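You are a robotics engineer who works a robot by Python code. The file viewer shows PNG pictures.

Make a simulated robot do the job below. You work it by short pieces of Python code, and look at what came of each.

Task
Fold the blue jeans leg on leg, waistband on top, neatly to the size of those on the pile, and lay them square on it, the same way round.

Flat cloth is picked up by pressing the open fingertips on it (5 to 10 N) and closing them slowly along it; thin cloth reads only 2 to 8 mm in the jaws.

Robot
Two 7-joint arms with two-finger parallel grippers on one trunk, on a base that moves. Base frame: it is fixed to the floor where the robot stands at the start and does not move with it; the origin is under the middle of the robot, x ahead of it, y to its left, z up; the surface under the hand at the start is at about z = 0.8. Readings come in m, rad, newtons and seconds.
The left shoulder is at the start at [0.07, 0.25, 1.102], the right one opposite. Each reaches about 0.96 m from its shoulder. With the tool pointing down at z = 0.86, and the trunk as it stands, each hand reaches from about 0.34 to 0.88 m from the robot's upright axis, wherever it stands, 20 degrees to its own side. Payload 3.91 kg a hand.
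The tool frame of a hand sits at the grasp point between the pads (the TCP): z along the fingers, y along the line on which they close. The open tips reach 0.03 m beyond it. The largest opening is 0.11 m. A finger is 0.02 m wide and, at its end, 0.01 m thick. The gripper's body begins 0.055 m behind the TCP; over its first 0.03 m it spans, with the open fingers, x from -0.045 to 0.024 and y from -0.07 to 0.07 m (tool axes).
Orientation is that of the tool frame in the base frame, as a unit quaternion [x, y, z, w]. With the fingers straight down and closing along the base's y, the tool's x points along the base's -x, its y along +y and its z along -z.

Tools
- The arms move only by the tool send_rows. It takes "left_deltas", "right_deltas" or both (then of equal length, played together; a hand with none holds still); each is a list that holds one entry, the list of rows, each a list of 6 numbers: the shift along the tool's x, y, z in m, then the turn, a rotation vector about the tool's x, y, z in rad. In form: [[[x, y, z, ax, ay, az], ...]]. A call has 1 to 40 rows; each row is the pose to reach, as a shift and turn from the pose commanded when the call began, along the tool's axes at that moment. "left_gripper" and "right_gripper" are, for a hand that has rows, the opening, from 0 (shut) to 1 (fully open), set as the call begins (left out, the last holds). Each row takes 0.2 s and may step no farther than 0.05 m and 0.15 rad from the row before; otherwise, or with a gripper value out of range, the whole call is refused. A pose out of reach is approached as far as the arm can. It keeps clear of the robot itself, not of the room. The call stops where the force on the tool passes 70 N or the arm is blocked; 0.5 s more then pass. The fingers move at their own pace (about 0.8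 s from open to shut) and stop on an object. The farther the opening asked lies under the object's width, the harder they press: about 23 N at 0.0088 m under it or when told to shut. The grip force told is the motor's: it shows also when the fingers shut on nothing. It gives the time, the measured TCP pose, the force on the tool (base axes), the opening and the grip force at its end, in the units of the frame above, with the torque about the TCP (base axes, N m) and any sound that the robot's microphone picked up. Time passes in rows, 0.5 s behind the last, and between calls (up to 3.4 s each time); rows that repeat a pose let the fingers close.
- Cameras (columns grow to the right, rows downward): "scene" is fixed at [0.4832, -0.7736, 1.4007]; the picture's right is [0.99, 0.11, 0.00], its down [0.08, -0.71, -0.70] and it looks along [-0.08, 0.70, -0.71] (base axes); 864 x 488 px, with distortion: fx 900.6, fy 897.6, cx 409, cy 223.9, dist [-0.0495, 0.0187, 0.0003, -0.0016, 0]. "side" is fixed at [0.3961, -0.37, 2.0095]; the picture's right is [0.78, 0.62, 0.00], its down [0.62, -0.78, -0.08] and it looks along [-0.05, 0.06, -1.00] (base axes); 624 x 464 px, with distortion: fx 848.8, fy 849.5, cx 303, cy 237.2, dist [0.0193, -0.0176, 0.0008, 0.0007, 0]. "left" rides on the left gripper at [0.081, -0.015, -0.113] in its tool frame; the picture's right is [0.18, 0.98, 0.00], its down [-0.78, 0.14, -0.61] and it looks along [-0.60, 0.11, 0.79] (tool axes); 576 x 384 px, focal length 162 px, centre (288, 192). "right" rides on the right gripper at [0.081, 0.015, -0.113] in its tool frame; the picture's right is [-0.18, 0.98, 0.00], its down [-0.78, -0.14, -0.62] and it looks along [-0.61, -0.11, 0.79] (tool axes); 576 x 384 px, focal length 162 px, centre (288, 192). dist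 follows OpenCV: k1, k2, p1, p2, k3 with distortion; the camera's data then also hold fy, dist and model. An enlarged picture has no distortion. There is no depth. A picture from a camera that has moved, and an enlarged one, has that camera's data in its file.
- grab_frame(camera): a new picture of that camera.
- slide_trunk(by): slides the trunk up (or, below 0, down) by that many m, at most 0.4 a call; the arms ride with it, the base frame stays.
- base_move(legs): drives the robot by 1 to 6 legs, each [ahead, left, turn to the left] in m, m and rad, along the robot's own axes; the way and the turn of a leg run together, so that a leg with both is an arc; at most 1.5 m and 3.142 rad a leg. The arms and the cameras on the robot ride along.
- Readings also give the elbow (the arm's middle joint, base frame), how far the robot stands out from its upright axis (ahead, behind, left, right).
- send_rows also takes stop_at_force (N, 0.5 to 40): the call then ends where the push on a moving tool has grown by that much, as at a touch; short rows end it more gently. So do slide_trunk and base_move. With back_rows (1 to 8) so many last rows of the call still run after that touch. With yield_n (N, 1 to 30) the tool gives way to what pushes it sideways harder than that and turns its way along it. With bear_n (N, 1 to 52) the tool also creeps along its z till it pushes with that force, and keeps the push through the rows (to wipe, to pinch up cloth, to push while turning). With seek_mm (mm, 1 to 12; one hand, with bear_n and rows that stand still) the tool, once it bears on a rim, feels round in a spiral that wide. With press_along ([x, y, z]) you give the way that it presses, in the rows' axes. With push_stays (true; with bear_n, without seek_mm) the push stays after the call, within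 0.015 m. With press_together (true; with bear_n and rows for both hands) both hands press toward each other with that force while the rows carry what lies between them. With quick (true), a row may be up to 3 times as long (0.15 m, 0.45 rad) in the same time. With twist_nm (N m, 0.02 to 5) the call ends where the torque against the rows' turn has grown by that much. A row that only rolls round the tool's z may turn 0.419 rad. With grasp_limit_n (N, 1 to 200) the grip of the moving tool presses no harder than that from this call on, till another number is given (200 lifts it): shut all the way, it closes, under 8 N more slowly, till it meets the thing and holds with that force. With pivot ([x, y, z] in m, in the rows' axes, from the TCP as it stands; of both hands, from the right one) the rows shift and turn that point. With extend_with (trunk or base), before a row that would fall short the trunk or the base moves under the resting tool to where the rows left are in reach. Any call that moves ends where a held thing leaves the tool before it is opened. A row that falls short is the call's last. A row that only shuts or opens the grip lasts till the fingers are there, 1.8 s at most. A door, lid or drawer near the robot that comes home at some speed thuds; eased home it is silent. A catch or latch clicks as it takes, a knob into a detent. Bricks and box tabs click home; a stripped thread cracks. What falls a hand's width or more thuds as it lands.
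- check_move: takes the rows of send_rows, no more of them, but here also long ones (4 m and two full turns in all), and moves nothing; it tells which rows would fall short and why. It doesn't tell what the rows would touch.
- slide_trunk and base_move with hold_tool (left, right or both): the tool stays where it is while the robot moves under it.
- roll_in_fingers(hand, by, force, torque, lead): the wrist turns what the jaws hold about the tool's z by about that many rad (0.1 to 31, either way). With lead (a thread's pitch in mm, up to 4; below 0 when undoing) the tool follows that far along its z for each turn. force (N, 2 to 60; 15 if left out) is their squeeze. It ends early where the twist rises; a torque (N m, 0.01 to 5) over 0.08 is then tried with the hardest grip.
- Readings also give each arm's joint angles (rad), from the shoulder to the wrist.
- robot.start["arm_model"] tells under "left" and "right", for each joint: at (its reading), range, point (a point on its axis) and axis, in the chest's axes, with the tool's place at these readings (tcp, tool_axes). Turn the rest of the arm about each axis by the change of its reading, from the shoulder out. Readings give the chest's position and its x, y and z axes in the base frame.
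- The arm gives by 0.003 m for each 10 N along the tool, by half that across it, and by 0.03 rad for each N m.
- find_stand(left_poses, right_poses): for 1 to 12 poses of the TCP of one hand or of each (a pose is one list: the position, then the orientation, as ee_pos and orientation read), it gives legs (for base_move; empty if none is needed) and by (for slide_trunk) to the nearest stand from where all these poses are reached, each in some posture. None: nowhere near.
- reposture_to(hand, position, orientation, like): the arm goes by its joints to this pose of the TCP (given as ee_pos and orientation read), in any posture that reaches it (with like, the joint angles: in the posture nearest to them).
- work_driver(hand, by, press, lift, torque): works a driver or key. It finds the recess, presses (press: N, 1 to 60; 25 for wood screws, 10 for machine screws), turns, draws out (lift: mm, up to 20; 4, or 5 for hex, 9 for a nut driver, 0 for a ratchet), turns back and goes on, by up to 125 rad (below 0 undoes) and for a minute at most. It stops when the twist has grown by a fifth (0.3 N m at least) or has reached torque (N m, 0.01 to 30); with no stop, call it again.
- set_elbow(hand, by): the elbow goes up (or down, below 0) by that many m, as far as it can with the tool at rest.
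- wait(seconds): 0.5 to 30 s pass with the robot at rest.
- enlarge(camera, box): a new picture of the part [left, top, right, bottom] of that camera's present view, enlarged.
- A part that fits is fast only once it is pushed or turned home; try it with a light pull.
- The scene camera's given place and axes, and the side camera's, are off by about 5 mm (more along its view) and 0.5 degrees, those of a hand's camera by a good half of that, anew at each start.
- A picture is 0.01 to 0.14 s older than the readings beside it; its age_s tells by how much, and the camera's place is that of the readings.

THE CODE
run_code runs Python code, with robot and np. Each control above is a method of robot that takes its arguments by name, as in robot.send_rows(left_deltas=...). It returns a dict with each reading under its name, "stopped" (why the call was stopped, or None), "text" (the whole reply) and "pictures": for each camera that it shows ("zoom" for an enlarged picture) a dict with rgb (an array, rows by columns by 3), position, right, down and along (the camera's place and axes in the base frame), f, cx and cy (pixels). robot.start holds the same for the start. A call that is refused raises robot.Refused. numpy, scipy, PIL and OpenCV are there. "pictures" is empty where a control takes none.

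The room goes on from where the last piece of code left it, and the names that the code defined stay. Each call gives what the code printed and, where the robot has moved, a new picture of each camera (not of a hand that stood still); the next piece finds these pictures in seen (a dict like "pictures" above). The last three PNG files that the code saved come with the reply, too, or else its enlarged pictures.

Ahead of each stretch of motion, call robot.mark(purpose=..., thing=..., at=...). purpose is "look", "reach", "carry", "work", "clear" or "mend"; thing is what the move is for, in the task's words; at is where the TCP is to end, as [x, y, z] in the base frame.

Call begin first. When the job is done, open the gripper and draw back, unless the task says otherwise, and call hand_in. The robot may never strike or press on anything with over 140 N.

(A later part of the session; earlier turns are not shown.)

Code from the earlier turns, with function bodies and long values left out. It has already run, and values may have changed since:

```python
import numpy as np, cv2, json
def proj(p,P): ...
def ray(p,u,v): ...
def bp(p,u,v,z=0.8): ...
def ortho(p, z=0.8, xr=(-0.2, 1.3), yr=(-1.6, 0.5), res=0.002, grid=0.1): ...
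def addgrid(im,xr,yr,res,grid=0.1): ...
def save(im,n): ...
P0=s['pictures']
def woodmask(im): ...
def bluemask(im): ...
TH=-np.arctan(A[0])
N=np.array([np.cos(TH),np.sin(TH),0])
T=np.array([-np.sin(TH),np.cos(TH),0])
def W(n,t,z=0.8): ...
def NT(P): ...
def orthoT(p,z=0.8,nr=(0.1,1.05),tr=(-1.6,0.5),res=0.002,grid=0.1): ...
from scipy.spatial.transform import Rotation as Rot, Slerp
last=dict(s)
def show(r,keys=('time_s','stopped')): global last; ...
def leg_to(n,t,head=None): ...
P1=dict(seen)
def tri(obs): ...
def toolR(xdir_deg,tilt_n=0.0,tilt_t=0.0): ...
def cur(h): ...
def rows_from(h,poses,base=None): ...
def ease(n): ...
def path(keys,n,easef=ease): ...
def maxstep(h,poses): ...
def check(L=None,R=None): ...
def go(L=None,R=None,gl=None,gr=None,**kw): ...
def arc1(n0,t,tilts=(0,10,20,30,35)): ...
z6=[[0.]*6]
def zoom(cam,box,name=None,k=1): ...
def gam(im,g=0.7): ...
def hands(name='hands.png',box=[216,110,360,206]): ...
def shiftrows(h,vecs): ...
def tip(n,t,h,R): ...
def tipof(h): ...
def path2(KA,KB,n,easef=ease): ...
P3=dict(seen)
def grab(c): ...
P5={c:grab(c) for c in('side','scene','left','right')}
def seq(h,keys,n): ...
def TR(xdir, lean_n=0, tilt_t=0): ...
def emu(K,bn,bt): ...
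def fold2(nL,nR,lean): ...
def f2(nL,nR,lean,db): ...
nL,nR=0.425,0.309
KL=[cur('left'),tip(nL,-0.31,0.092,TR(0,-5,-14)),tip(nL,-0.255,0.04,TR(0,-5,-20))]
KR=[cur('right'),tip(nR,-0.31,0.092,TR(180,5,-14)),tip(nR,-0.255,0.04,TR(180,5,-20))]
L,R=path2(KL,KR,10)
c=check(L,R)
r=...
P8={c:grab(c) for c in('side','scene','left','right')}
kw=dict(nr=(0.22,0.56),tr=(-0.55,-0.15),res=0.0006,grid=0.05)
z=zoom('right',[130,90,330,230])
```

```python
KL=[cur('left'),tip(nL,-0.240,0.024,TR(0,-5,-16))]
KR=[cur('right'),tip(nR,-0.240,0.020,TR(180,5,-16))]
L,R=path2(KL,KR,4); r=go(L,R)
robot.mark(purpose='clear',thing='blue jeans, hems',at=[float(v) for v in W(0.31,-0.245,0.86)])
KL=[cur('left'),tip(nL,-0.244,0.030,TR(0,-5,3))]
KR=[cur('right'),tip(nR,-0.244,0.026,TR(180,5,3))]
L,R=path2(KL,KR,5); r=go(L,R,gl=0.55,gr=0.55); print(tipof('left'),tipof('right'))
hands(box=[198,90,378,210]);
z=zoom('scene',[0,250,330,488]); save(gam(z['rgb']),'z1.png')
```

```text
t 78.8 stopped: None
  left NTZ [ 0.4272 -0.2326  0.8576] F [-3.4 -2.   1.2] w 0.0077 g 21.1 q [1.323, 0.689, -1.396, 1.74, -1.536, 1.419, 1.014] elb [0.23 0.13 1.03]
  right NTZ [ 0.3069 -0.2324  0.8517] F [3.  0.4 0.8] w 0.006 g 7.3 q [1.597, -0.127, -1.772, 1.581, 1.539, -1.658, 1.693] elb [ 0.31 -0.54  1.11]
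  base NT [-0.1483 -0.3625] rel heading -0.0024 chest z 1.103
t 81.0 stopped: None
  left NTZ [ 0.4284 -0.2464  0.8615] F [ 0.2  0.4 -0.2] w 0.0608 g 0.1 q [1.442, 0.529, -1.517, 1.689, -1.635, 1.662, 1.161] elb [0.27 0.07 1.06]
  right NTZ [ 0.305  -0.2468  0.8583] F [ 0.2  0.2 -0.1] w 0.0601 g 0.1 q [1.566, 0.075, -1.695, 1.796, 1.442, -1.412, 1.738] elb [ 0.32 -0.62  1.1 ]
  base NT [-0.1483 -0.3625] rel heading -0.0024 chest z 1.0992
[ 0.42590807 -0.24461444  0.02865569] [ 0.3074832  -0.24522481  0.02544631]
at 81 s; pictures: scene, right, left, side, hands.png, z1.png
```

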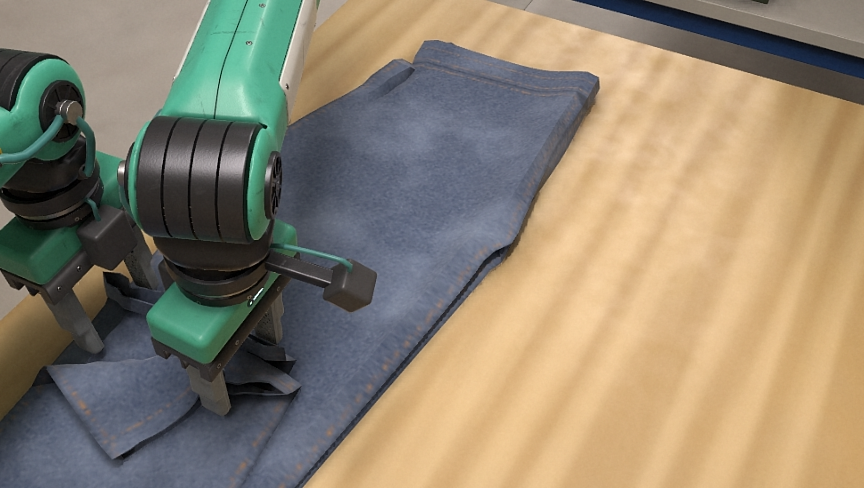

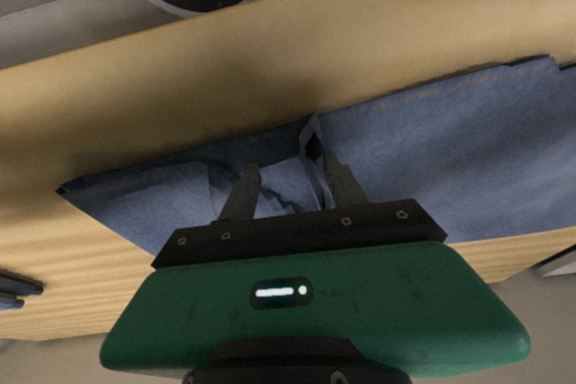

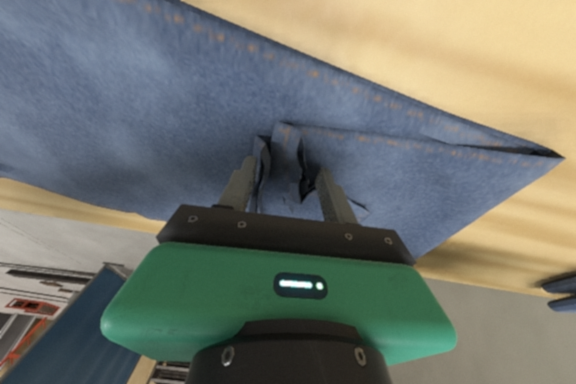

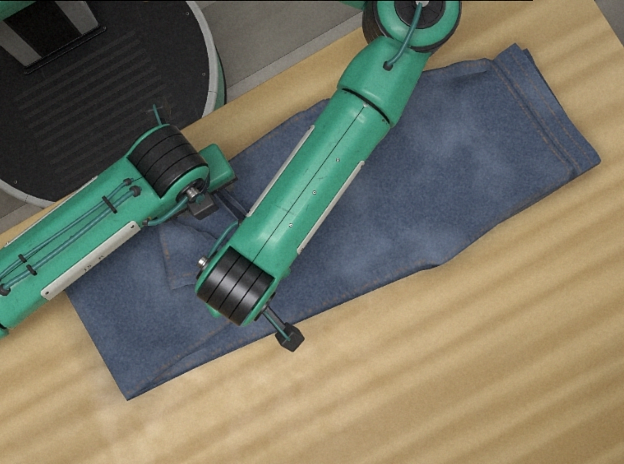

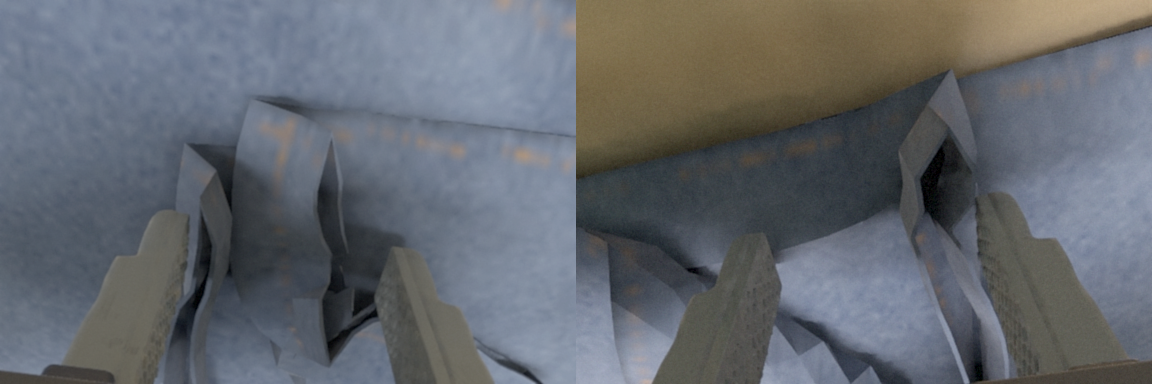

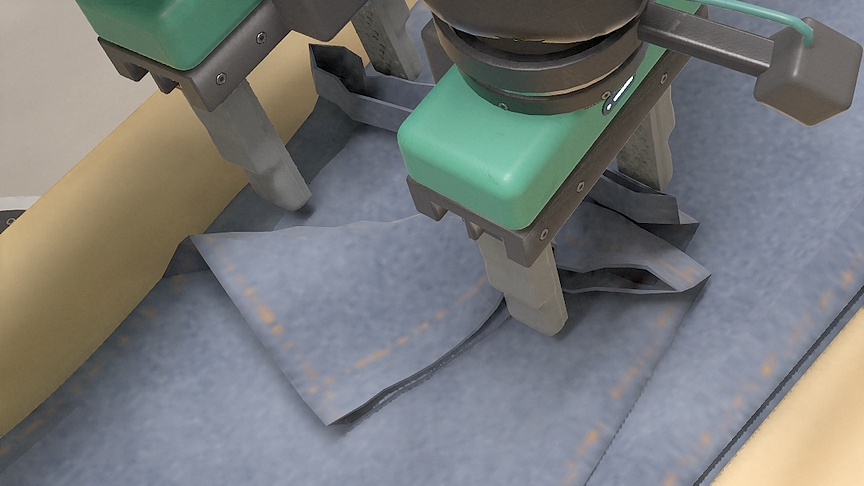

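```python
A,B=TR(0,-5,3),TR(180,5,3)
KL=[cur('left'),tip(0.43,-0.236,0.018,A),tip(0.43,-0.20,0.021,A),tip(0.43,-0.15,0.027,A),tip(0.44,-0.08,0.10,A)]
KR=[cur('right'),tip(nR,-0.236,0.024,B),tip(nR,-0.20,0.023,B),tip(nR,-0.16,0.025,B),tip(nR,-0.17,0.08,B)]
L,R=path2(KL,KR,15)
c=check(L,R)
if 'every row' in c['text']:
    r=go(L,R); print(tipof('left'),tipof('right'))
    z=zoom('scene',[0,220,360,488]); save(gam(z['rgb']),'z1.png')
```

```text
every row is in reach
t 84.8 stopped: None
  left NTZ [ 0.4433 -0.0811  0.9325] F [-0.   0.1 -0.1] w 0.0608 g 0.1 q [1.532, 0.845, -1.464, 1.707, -1.555, 1.749, 0.866] elb [0.2  0.17 1.1 ]
  right NTZ [ 0.3076 -0.1714  0.9133] F [0.1 0.3 0.1] w 0.0601 g 0.1 q [1.609, -0.101, -1.606, 1.6, 1.513, -1.491, 1.71] elb [ 0.31 -0.55  1.12]
  base NT [-0.1483 -0.3625] rel heading -0.0024 chest z 1.1037
[ 0.4405274  -0.0794905   0.09966945] [ 0.31007037 -0.16985958  0.08044631]
at 85 s; pictures: scene, right, left, side, z1.png
```

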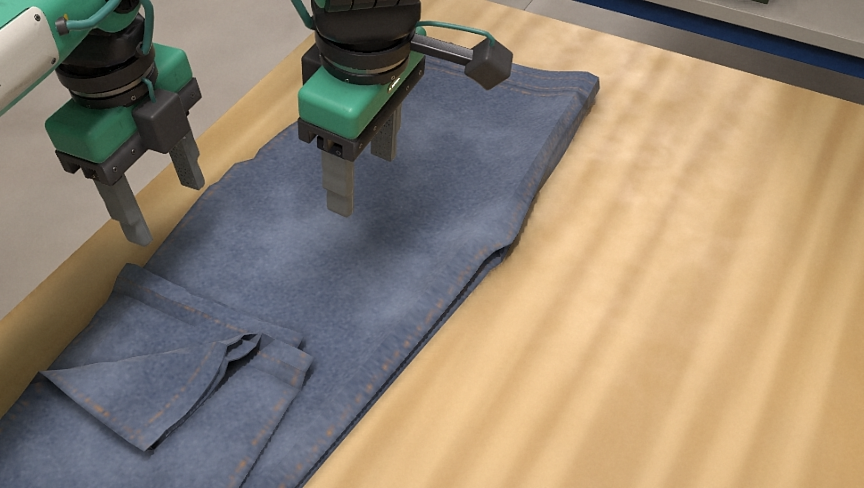

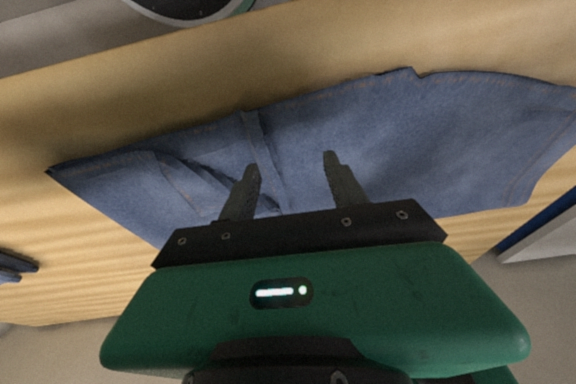

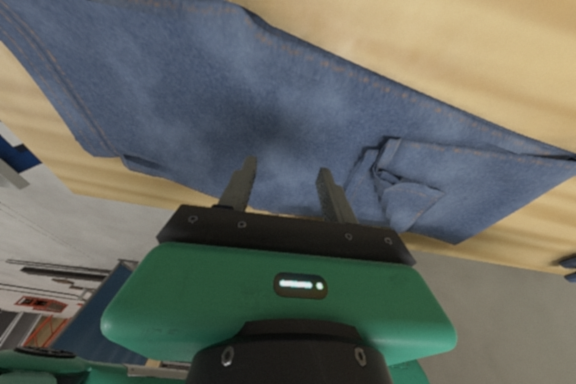

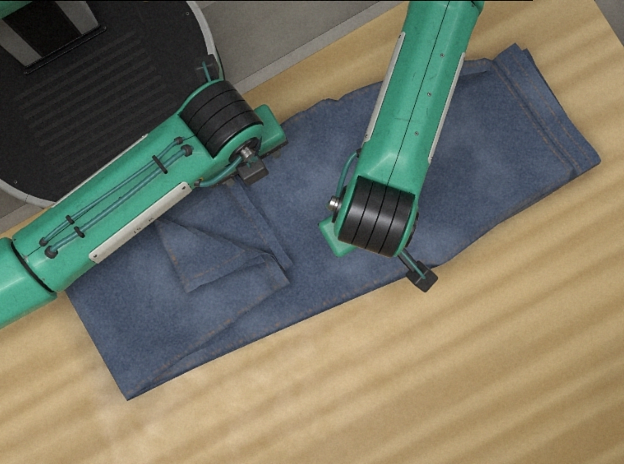

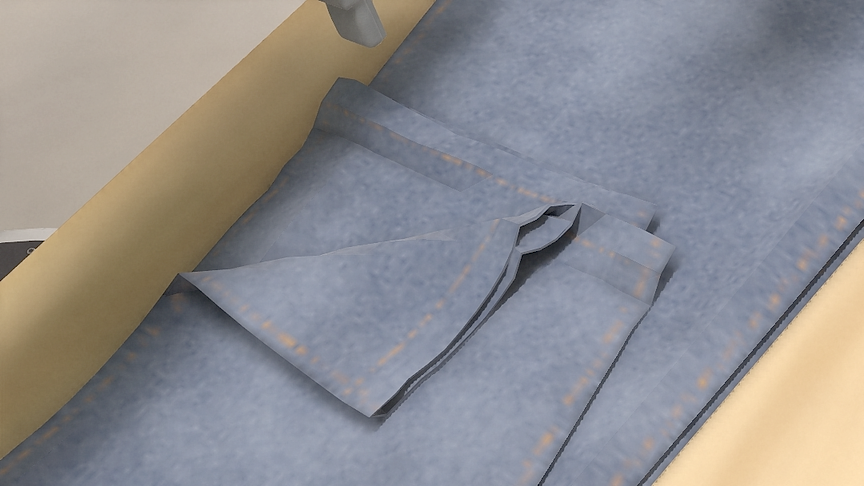

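```python
z=zoom('side',[60,150,320,410]); 
kw=dict(nr=(0.22,0.56),tr=(-0.55,-0.15),res=0.0006,grid=0.05)
save(gam(np.hstack([orthoT(z,z=0.822,**kw),orthoT(grab('scene'),z=0.822,**kw)])),'o.png')
zs=zoom('scene',[0,220,360,488])
print('corner side',NT(bp(grab('side'),187,292,0.824)),'scene',NT(bp(zs,372,416,0.824)))
```

```text
corner side [ 0.40459488 -0.33276948  0.824     ] scene [ 0.40272083 -0.33493547  0.824     ]
at 85 s; pictures: o.png
```

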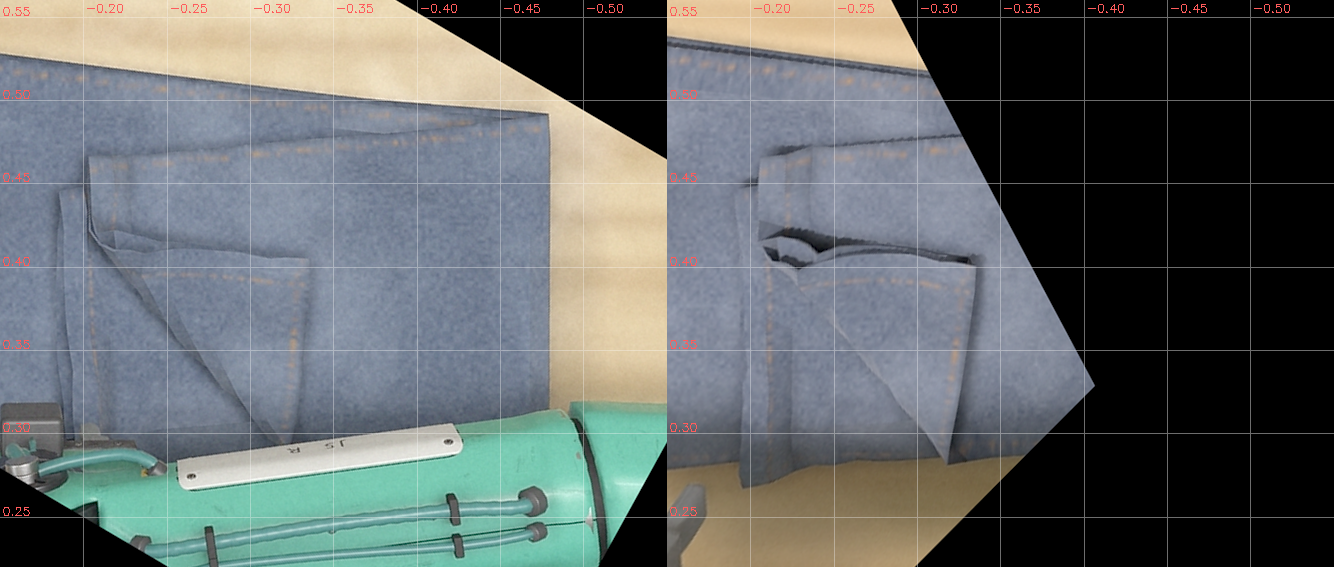

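```python
dv=np.array([-0.643,0.766]); DV=dv[0]*N+dv[1]*T
def RD(a): return toolR(220,a*dv[0],a*dv[1])
R=seq('right',[tip(0.37,-0.29,0.075,toolR(210,0,2)),tip(0.393,-0.321,0.04,RD(3))],11)
robot.mark(purpose='mend',thing='blue jeans: dog-ear at the hem',at=[float(v) for v in W(0.393,-0.321,0.85)])
r=go(None,R,gr=0.36); print(tipof('right'))
zr=zoom('right',[198,80,378,200]); save(gam(orthoT(zr,z=0.822,nr=(0.33,0.47),tr=(-0.39,-0.25),res=0.0002,grid=0.02)),'o.png')
z=zoom('scene',[60,330,280,488]); save(gam(z['rgb']),'z1.png')
```

```text
t 87.3 stopped: None
  left NTZ [ 0.4432 -0.0811  0.9324] F [0.1 0.3 0. ] w 0.0608 g 0.1 q [1.532, 0.846, -1.464, 1.709, -1.555, 1.749, 0.864] elb [0.2  0.17 1.1 ]
  right NTZ [ 0.3938 -0.3224  0.8721] F [-0.1  0.3  0.2] w 0.0401 g 0.0 q [1.531, 0.246, -1.621, 1.642, 1.56, -1.478, 0.698] elb [ 0.31 -0.69  1.09]
  base NT [-0.1483 -0.3625] rel heading -0.0024 chest z 1.1035
[ 0.39286858 -0.32121781  0.03913805]
at 87 s; pictures: scene, right, side, o.png, z1.png
```

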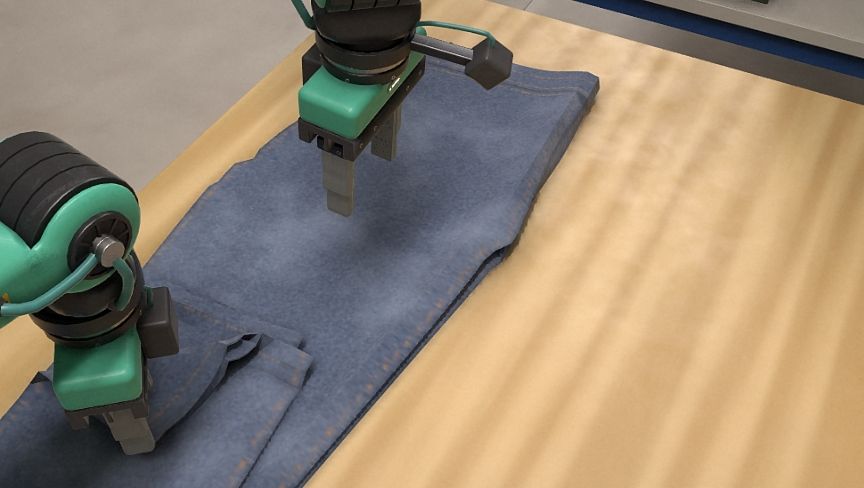

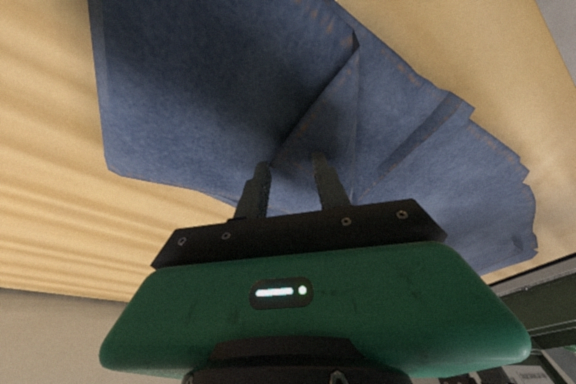

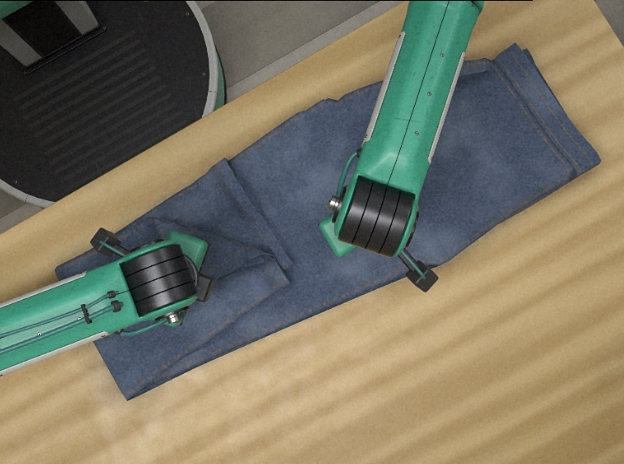

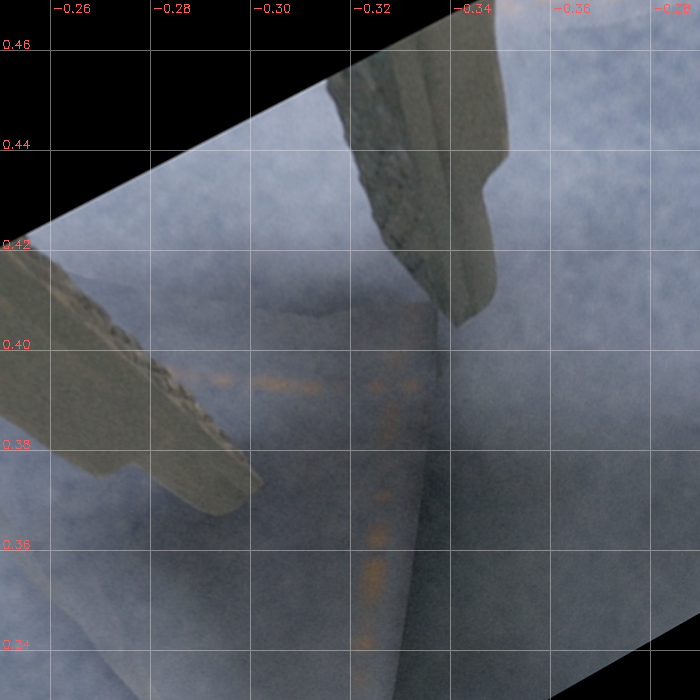

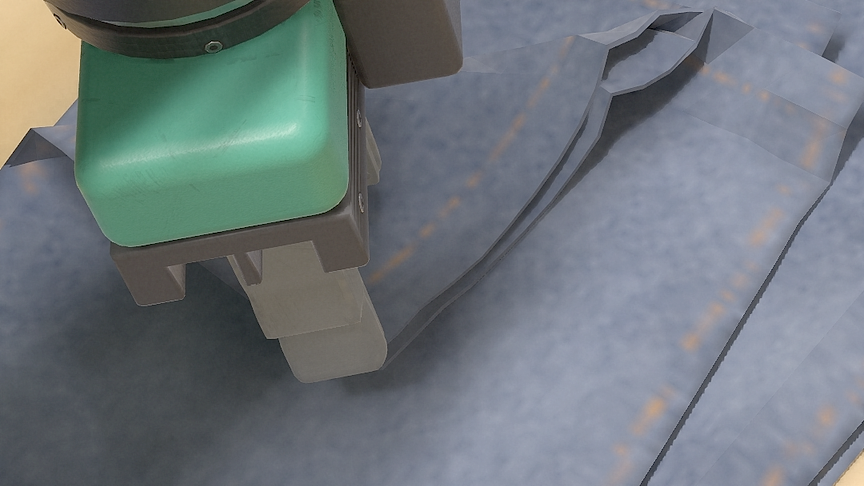

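```python
R=seq('right',[tip(0.397,-0.326,0.019,RD(3))],3); r=go(None,R)
r=robot.send_rows(right_deltas=[z6*5],bear_n=3); show(r); print(tipof('right'))
a=zoom('right',[216,110,360,206])
u=np.clip(np.arange(1,12)/9,0,1)
r=robot.send_rows(right_deltas=[shiftrows('right',[DV*0.016*x for x in u])],right_gripper=0,bear_n=2.5,grasp_limit_n=7.5); show(r)
b=zoom('right',[216,110,360,206]); save(gam(np.hstack([a['rgb'],b['rgb']]),0.55),'hands.png')
z=zoom('scene',[60,330,280,488]); save(gam(z['rgb']),'z1.png')
```

```text
t 88.4 stopped: None
  left NTZ [ 0.4431 -0.0812  0.9324] F [0.2 0.2 0. ] w 0.0608 g 0.1 q [1.534, 0.846, -1.464, 1.709, -1.555, 1.751, 0.864] elb [0.2  0.17 1.1 ]
  right NTZ [ 0.3976 -0.3273  0.8531] F [-0.   0.3 -0.3] w 0.0401 g 0.0 q [1.511, 0.255, -1.646, 1.635, 1.541, -1.45, 0.684] elb [ 0.31 -0.69  1.08]
  base NT [-0.1483 -0.3625] rel heading -0.0024 chest z 1.103
t 89.6 stopped: None
  left NTZ [ 0.4431 -0.0812  0.9325] F [0.1 0.1 0. ] w 0.0608 g 0.1 q [1.532, 0.846, -1.464, 1.709, -1.555, 1.751, 0.864] elb [0.2  0.17 1.1 ]
  right NTZ [ 0.3974 -0.3271  0.8475] F [-0.6  0.1  1.2] w 0.04 g 0.0 q [1.503, 0.253, -1.651, 1.63, 1.534, -1.445, 0.682] elb [ 0.31 -0.69  1.08]
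  base NT [-0.1483 -0.3625] rel heading -0.0024 chest z 1.1031
[ 0.39653394 -0.32597763  0.01453511]
t 92.1 stopped: None
  left NTZ [ 0.4431 -0.0812  0.9325] F [0.1 0.3 0.1] w 0.0608 g 0.0 q [1.532, 0.846, -1.464, 1.709, -1.555, 1.751, 0.864] elb [0.2  0.17 1.1 ]
  right NTZ [ 0.3872 -0.3145  0.8456] F [-0.3  0.1  2.4] w 0.0042 g 7.3 q [1.497, 0.227, -1.649, 1.637, 1.529, -1.447, 0.714] elb [ 0.31 -0.68  1.07]
  base NT [-0.1483 -0.3625] rel heading -0.0024 chest z 1.1031
at 92 s; pictures: scene, right, side, hands.png, z1.png
```

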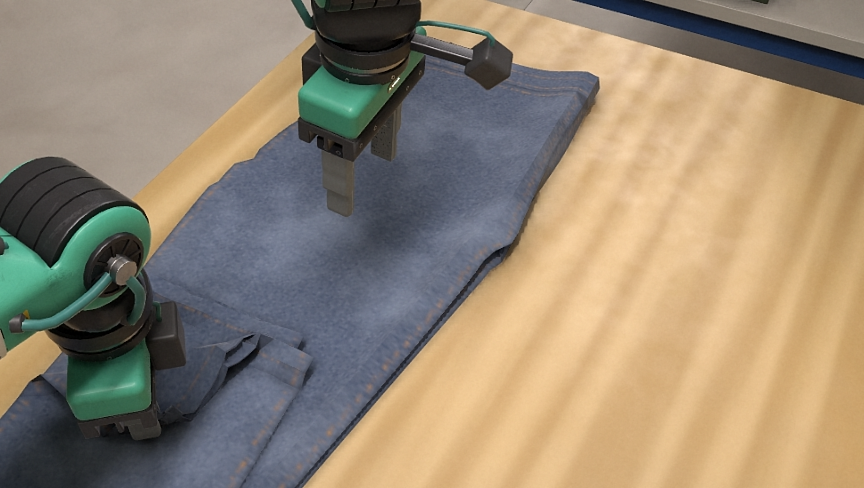

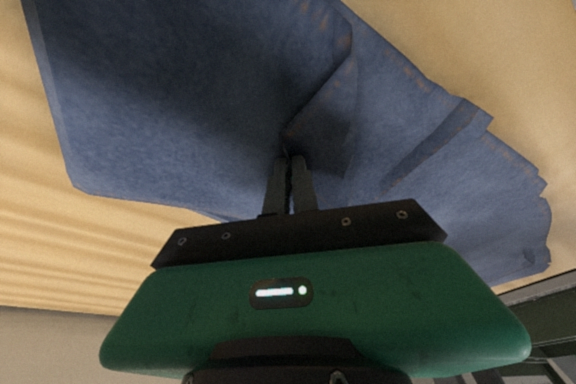

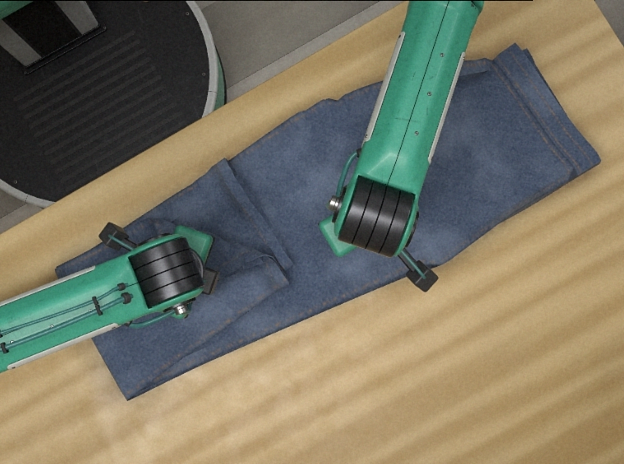

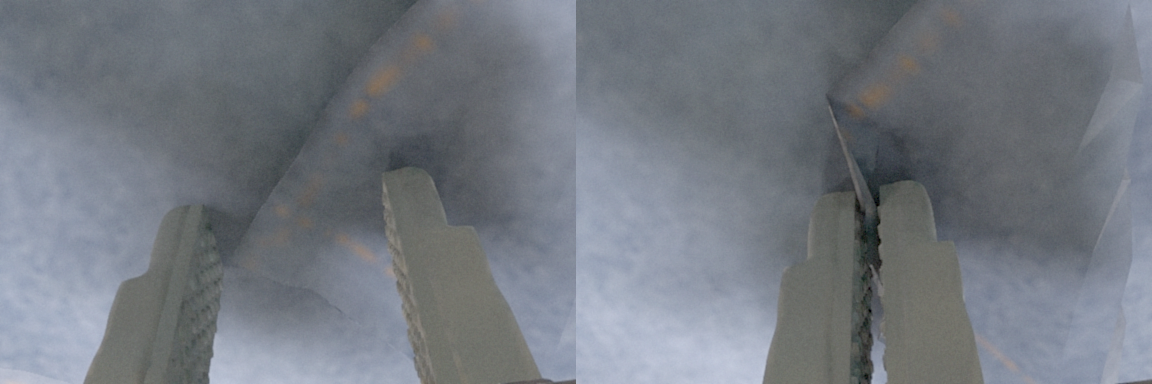

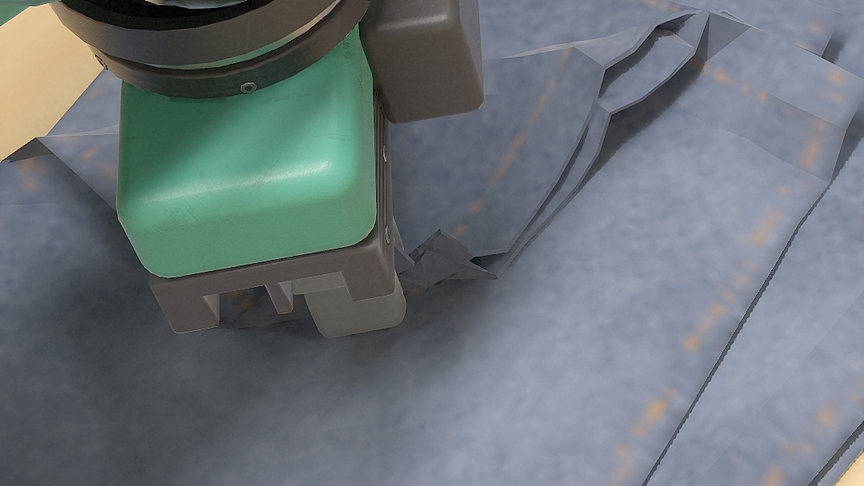

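```python
p0=np.array([0.3863,-0.3134])
def dp(s_,h,a): q=p0+s_*dv; return tip(q[0],q[1],h,RD(a))
R=seq('right',[dp(0.02,0.045,0),dp(0.06,0.062,-6),dp(0.10,0.048,-10),dp(0.122,0.024,-12)],12); R=[cur('right')]+R
robot.mark(purpose='mend',thing='blue jeans: turn the dog-ear flat',at=[float(v) for v in R[-1][0]])
r=go(None,R,gr=0,grasp_limit_n=200); print(tipof('right'))
a=zoom('right',[180,60,420,220]); save(gam(a['rgb'],0.6),'h.png')
z=zoom('scene',[0,220,360,488]); save(gam(z['rgb']),'z1.png')
```

```text
t 95.3 stopped: None
  left NTZ [ 0.4432 -0.0814  0.9325] F [0.1 0.  0.2] w 0.0608 g 0.0 q [1.538, 0.845, -1.463, 1.707, -1.552, 1.754, 0.866] elb [0.2  0.17 1.09]
  right NTZ [ 0.3037 -0.2149  0.8556] F [ 0.3 -0.3 -0.2] w 0.004 g 6.8 q [1.585, -0.108, -1.728, 1.632, 1.464, -1.59, 1.049] elb [ 0.31 -0.55  1.1 ]
  base NT [-0.1483 -0.3625] rel heading -0.0024 chest z 1.1003
[ 0.30777176 -0.21965223  0.02325607]
at 95 s; pictures: scene, right, side, h.png, z1.png
```

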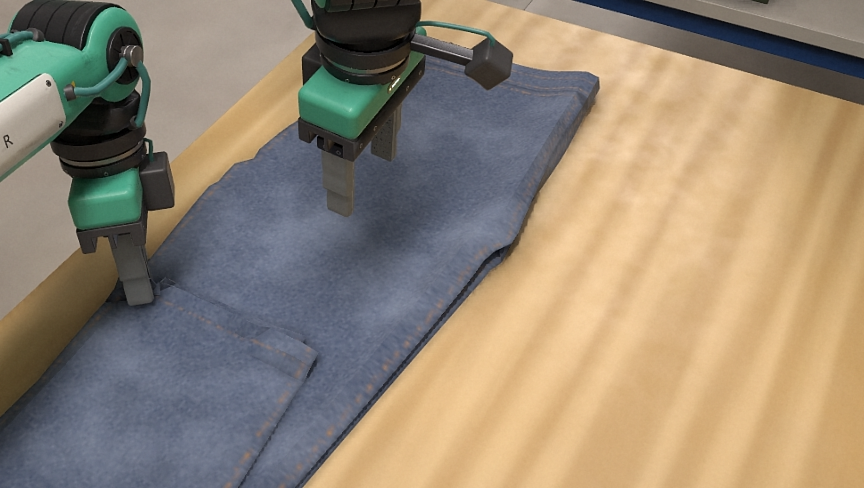

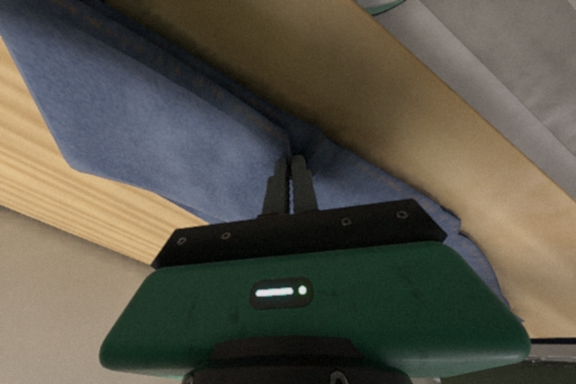

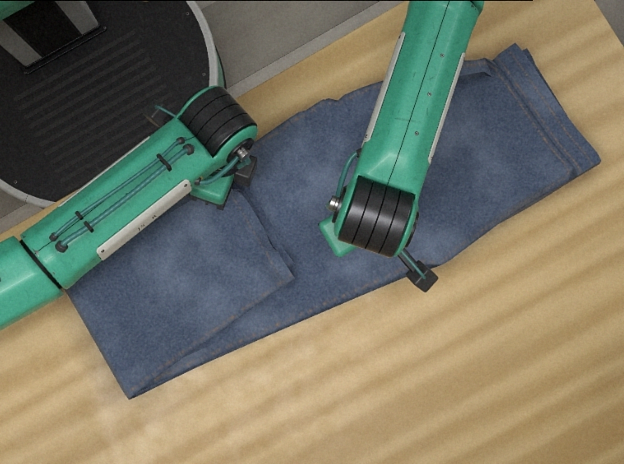

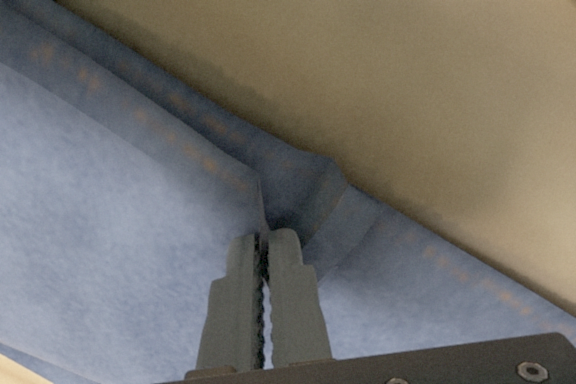

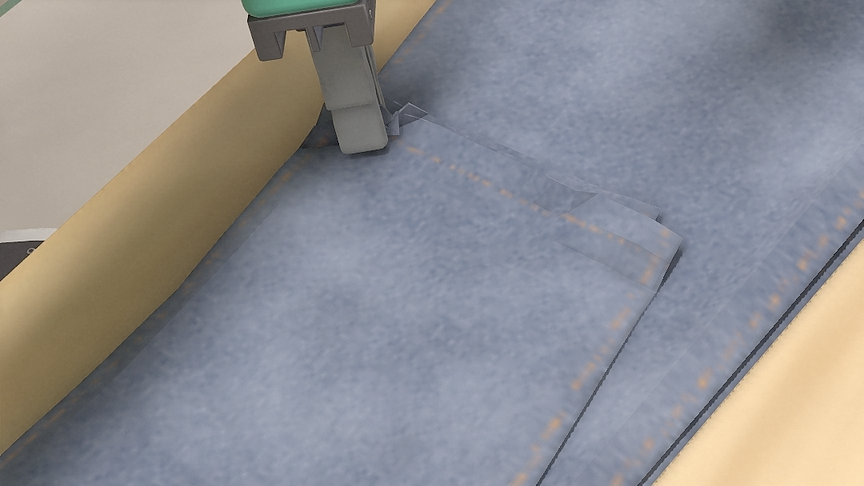

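```python
R=seq('right',[dp(0.14,0.019,-4),dp(0.17,0.021,2),dp(0.185,0.05,2),tip(0.30,-0.18,0.10,toolR(205))],10); R=[cur('right')]+R
robot.mark(purpose='clear',thing='blue jeans, hem',at=[float(v) for v in R[-1][0]])
c=check(None,R)
if 'every row' in c['text']:
    r=go(None,R,gr=0.25); print(tipof('right'))
def up(p,k=2,flip=False):
    return cv2.resize(p['rgb'],None,fx=k,fy=k,interpolation=cv2.INTER_CUBIC)
save(up(P1['left']),'a.png'); save(up(P5['left']),'b.png'); save(up(P3['left']),'c.png')
```

```text
every row is in reach
t 98.1 stopped: None
  left NTZ [ 0.4431 -0.0813  0.9324] F [-0.   0.1  0. ] w 0.0608 g 0.0 q [1.531, 0.845, -1.466, 1.707, -1.557, 1.747, 0.866] elb [0.2  0.17 1.1 ]
  right NTZ [ 0.2999 -0.1806  0.934 ] F [0.1 0.3 0. ] w 0.0269 g 0.1 q [1.602, -0.099, -1.548, 1.581, 1.597, -1.583, 1.243] elb [ 0.32 -0.55  1.12]
  base NT [-0.1483 -0.3625] rel heading -0.0024 chest z 1.1051
[ 0.29997512 -0.18035735  0.10100078]
at 98 s; pictures: scene, right, side, a.png, b.png, c.png
```

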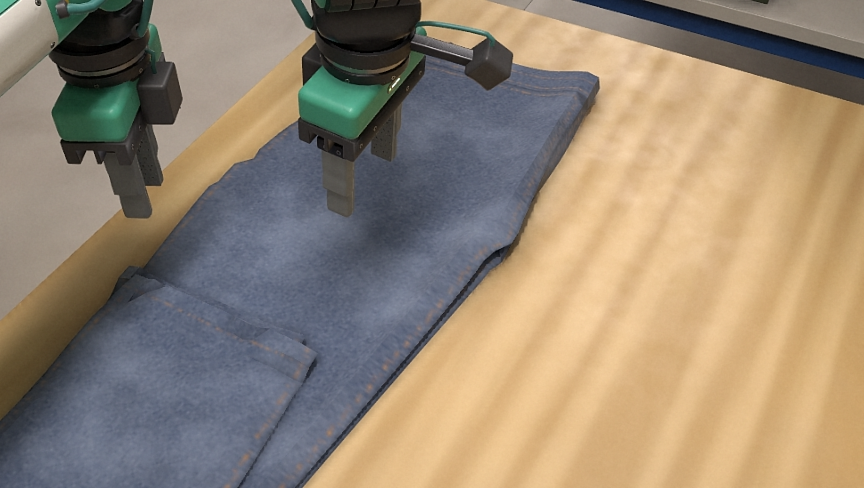

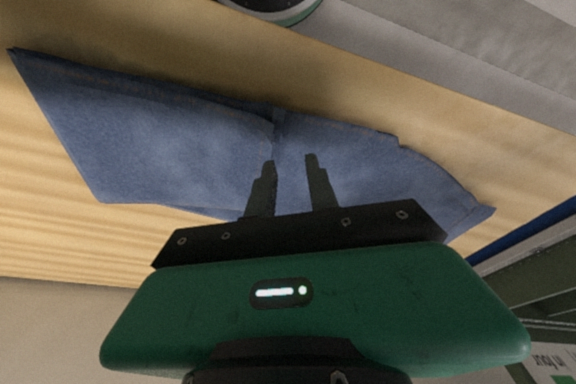

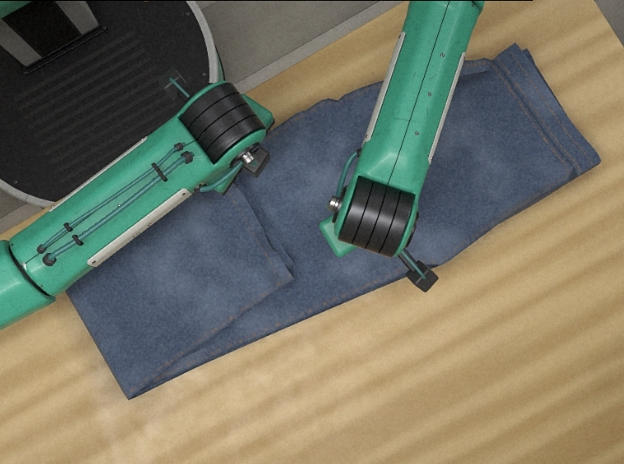

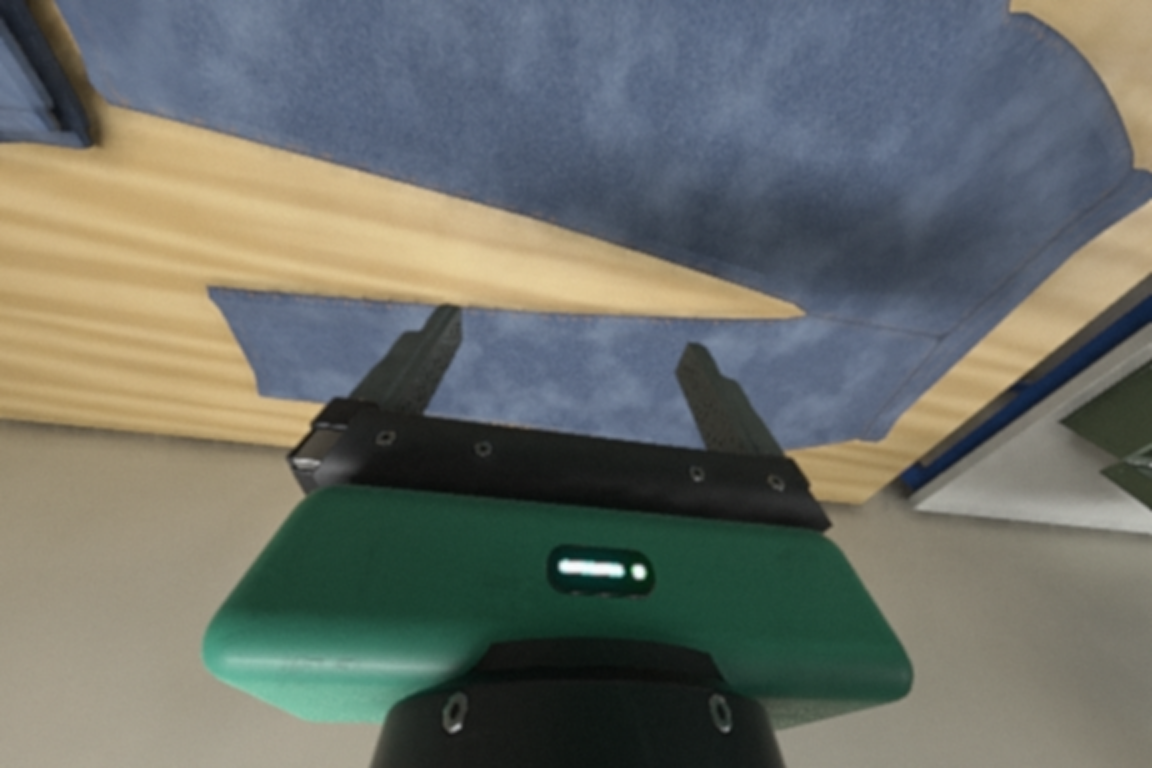

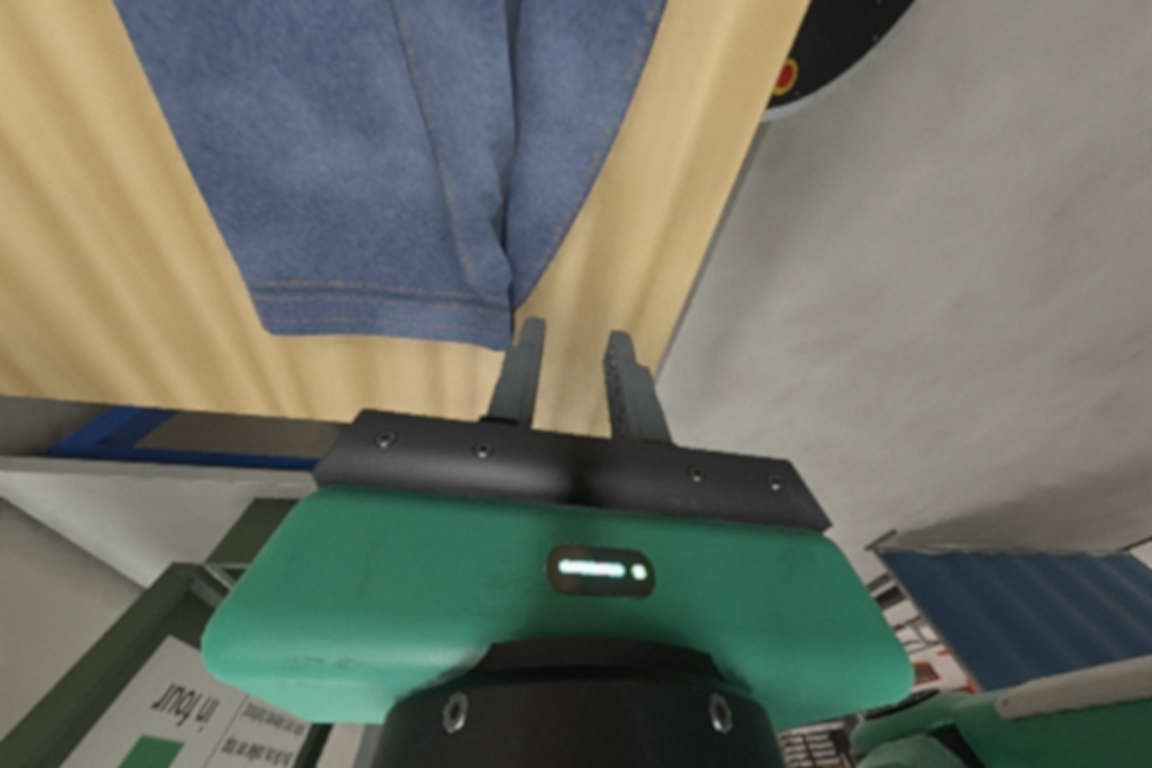

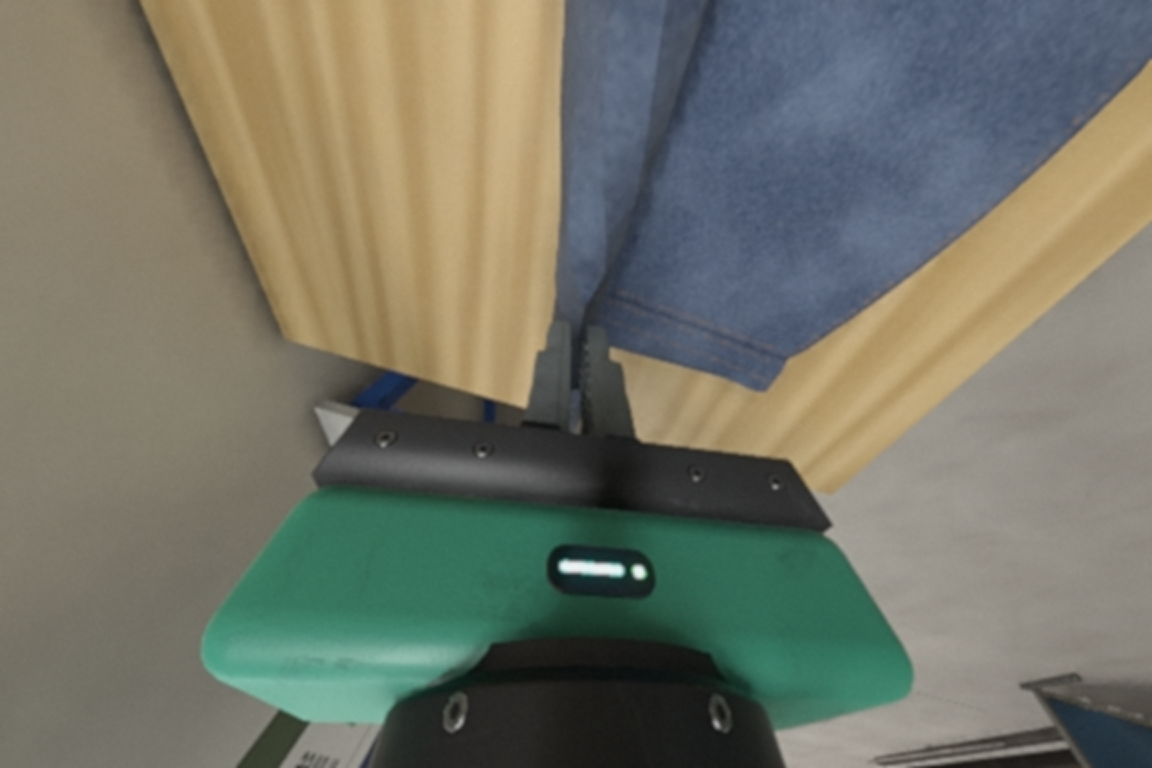

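```python
X,e=tri([(P1['left'],914/2,509/2),(P3['left'],314/2,407/2)]); print('bench far corner',X,e)
zb=X[2]
for nm,p,u,v in (('bench near corner',P0['left'],1058,163),('shelf near bottom',P0['left'],1058,195),('shelf far bottom',P1['left'],1060,421),('shelf far bottom b',P5['left'],255,499),('shelf far bottom c',P0['left'],752,432)):
    print(nm,np.round(NT(bp(p,u/2,v/2,zb)),3))
P9={c:grab(c) for c in('side','scene')}
kw=dict(nr=(0.2,0.6),tr=(-0.55,0.32),res=0.0007,grid=0.05)
save(gam(np.vstack([orthoT(P9['side'],z=0.815,**kw),orthoT(P9['scene'],z=0.815,**kw)])),'o.png')
```

```text
bench far corner [0.9546 0.5222 0.7974] [0.0036 0.0036]
bench near corner [0.177 0.517 0.797]
shelf near bottom [0.188 0.555 0.797]
shelf far bottom [0.664 0.547 0.797]
shelf far bottom b [0.678 0.567 0.797]
shelf far bottom c [0.615 0.564 0.797]
at 98 s; pictures: o.png
```

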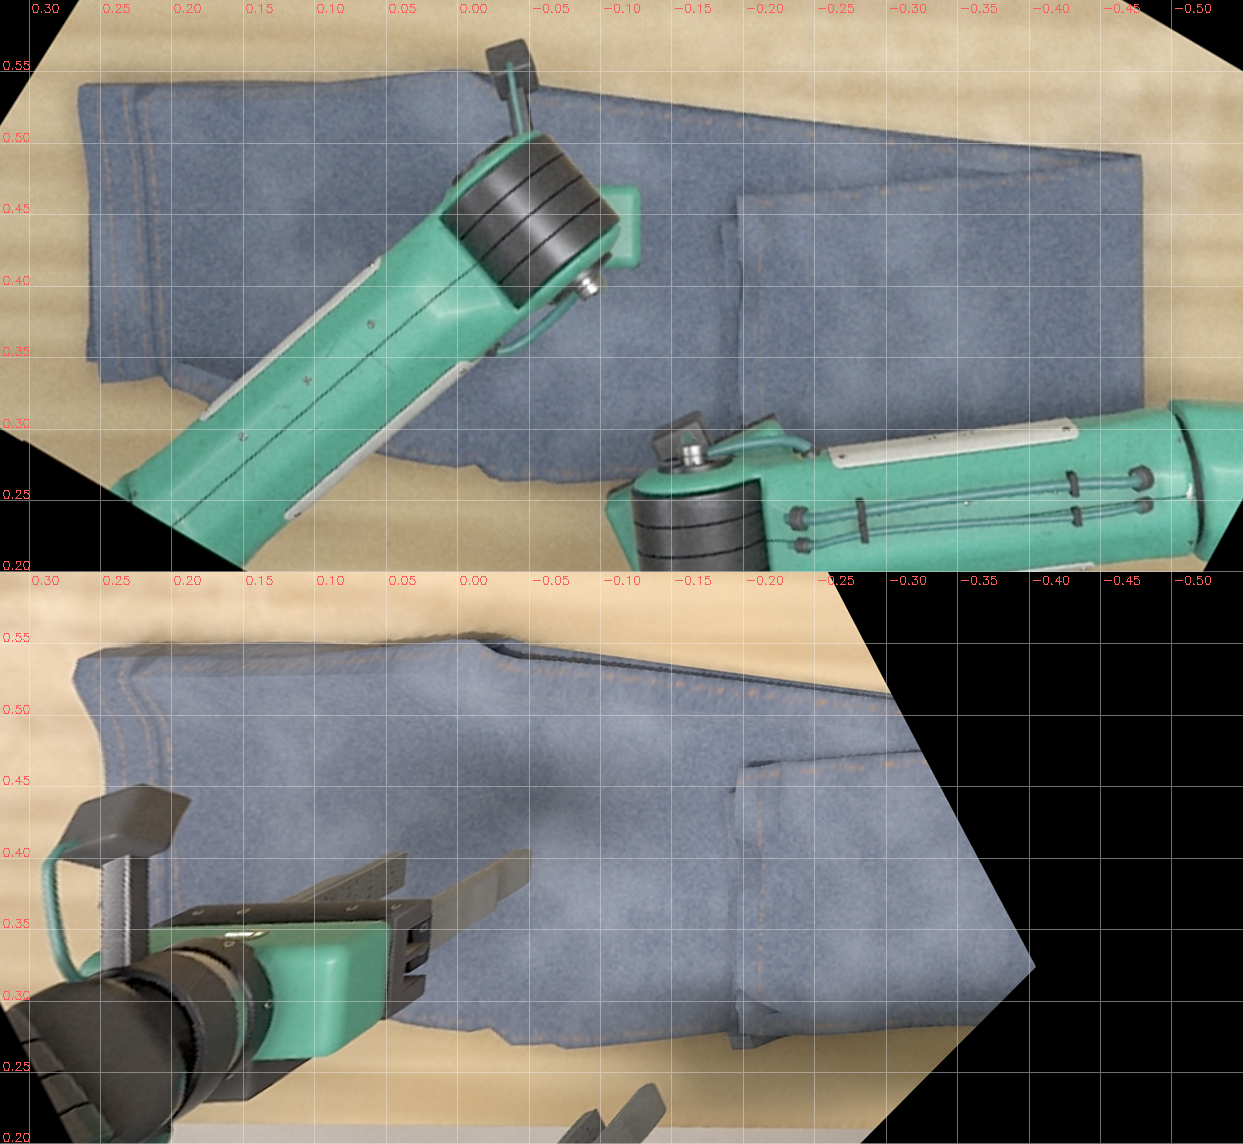

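```python
def emu2(K,bn,bt,yaw):
    x,y,a=last['robot x, y, heading']; Q=Rot.from_rotvec([0,0,a-(TH+np.radians(yaw))]); b=W(bn,bt,0)
    return [(np.array([x,y,0])+Q.apply(p-b),Q*R) for p,R in K]
def pair(t,h,a,nl=0.368,nr=0.515,lean=8): return tip(nl,t,h,TR(0,lean,a)),tip(nr,t,h,TR(0,-lean,a))
def trial(yaw,bn,steps):
    KL=[];KR=[]
    for bt,ps in steps:
        for q in ps:
            l,r_=pair(*q); KL+=emu2([l],bn,bt,yaw); KR+=emu2([r_],bn,bt,yaw)
    mid=(0.5*(cur('right')[0]+KR[0][0])-0.08*T,toolR(280)); midL=(0.5*(cur('left')[0]+KL[0][0])+0.06*T,cur('left')[1])
    print(yaw,bn,end=': '); check([midL]+KL,[mid]+KR)
for yaw,bn,b0,b1 in((30,-0.13,-0.10,-0.55),(30,-0.13,-0.10,-0.6),(35,-0.13,-0.14,-0.6),(35,-0.10,-0.14,-0.62)):
    trial(yaw,bn,[(b0,[(0.24,0.1,-10),(0.24,0.0,-10),(0.11,0.15,0)]),(b1,[(-0.44,0.03,15),(-0.52,0.04,0),(-0.46,0.01,20,0.365,0.48,12)])])
```

```text
30 -0.13: every row is in reach
30 -0.13: every row is in reach
35 -0.13: every row is in reach
35 -0.1: every row is in reach
at 98 s; pictures: scene, side
```

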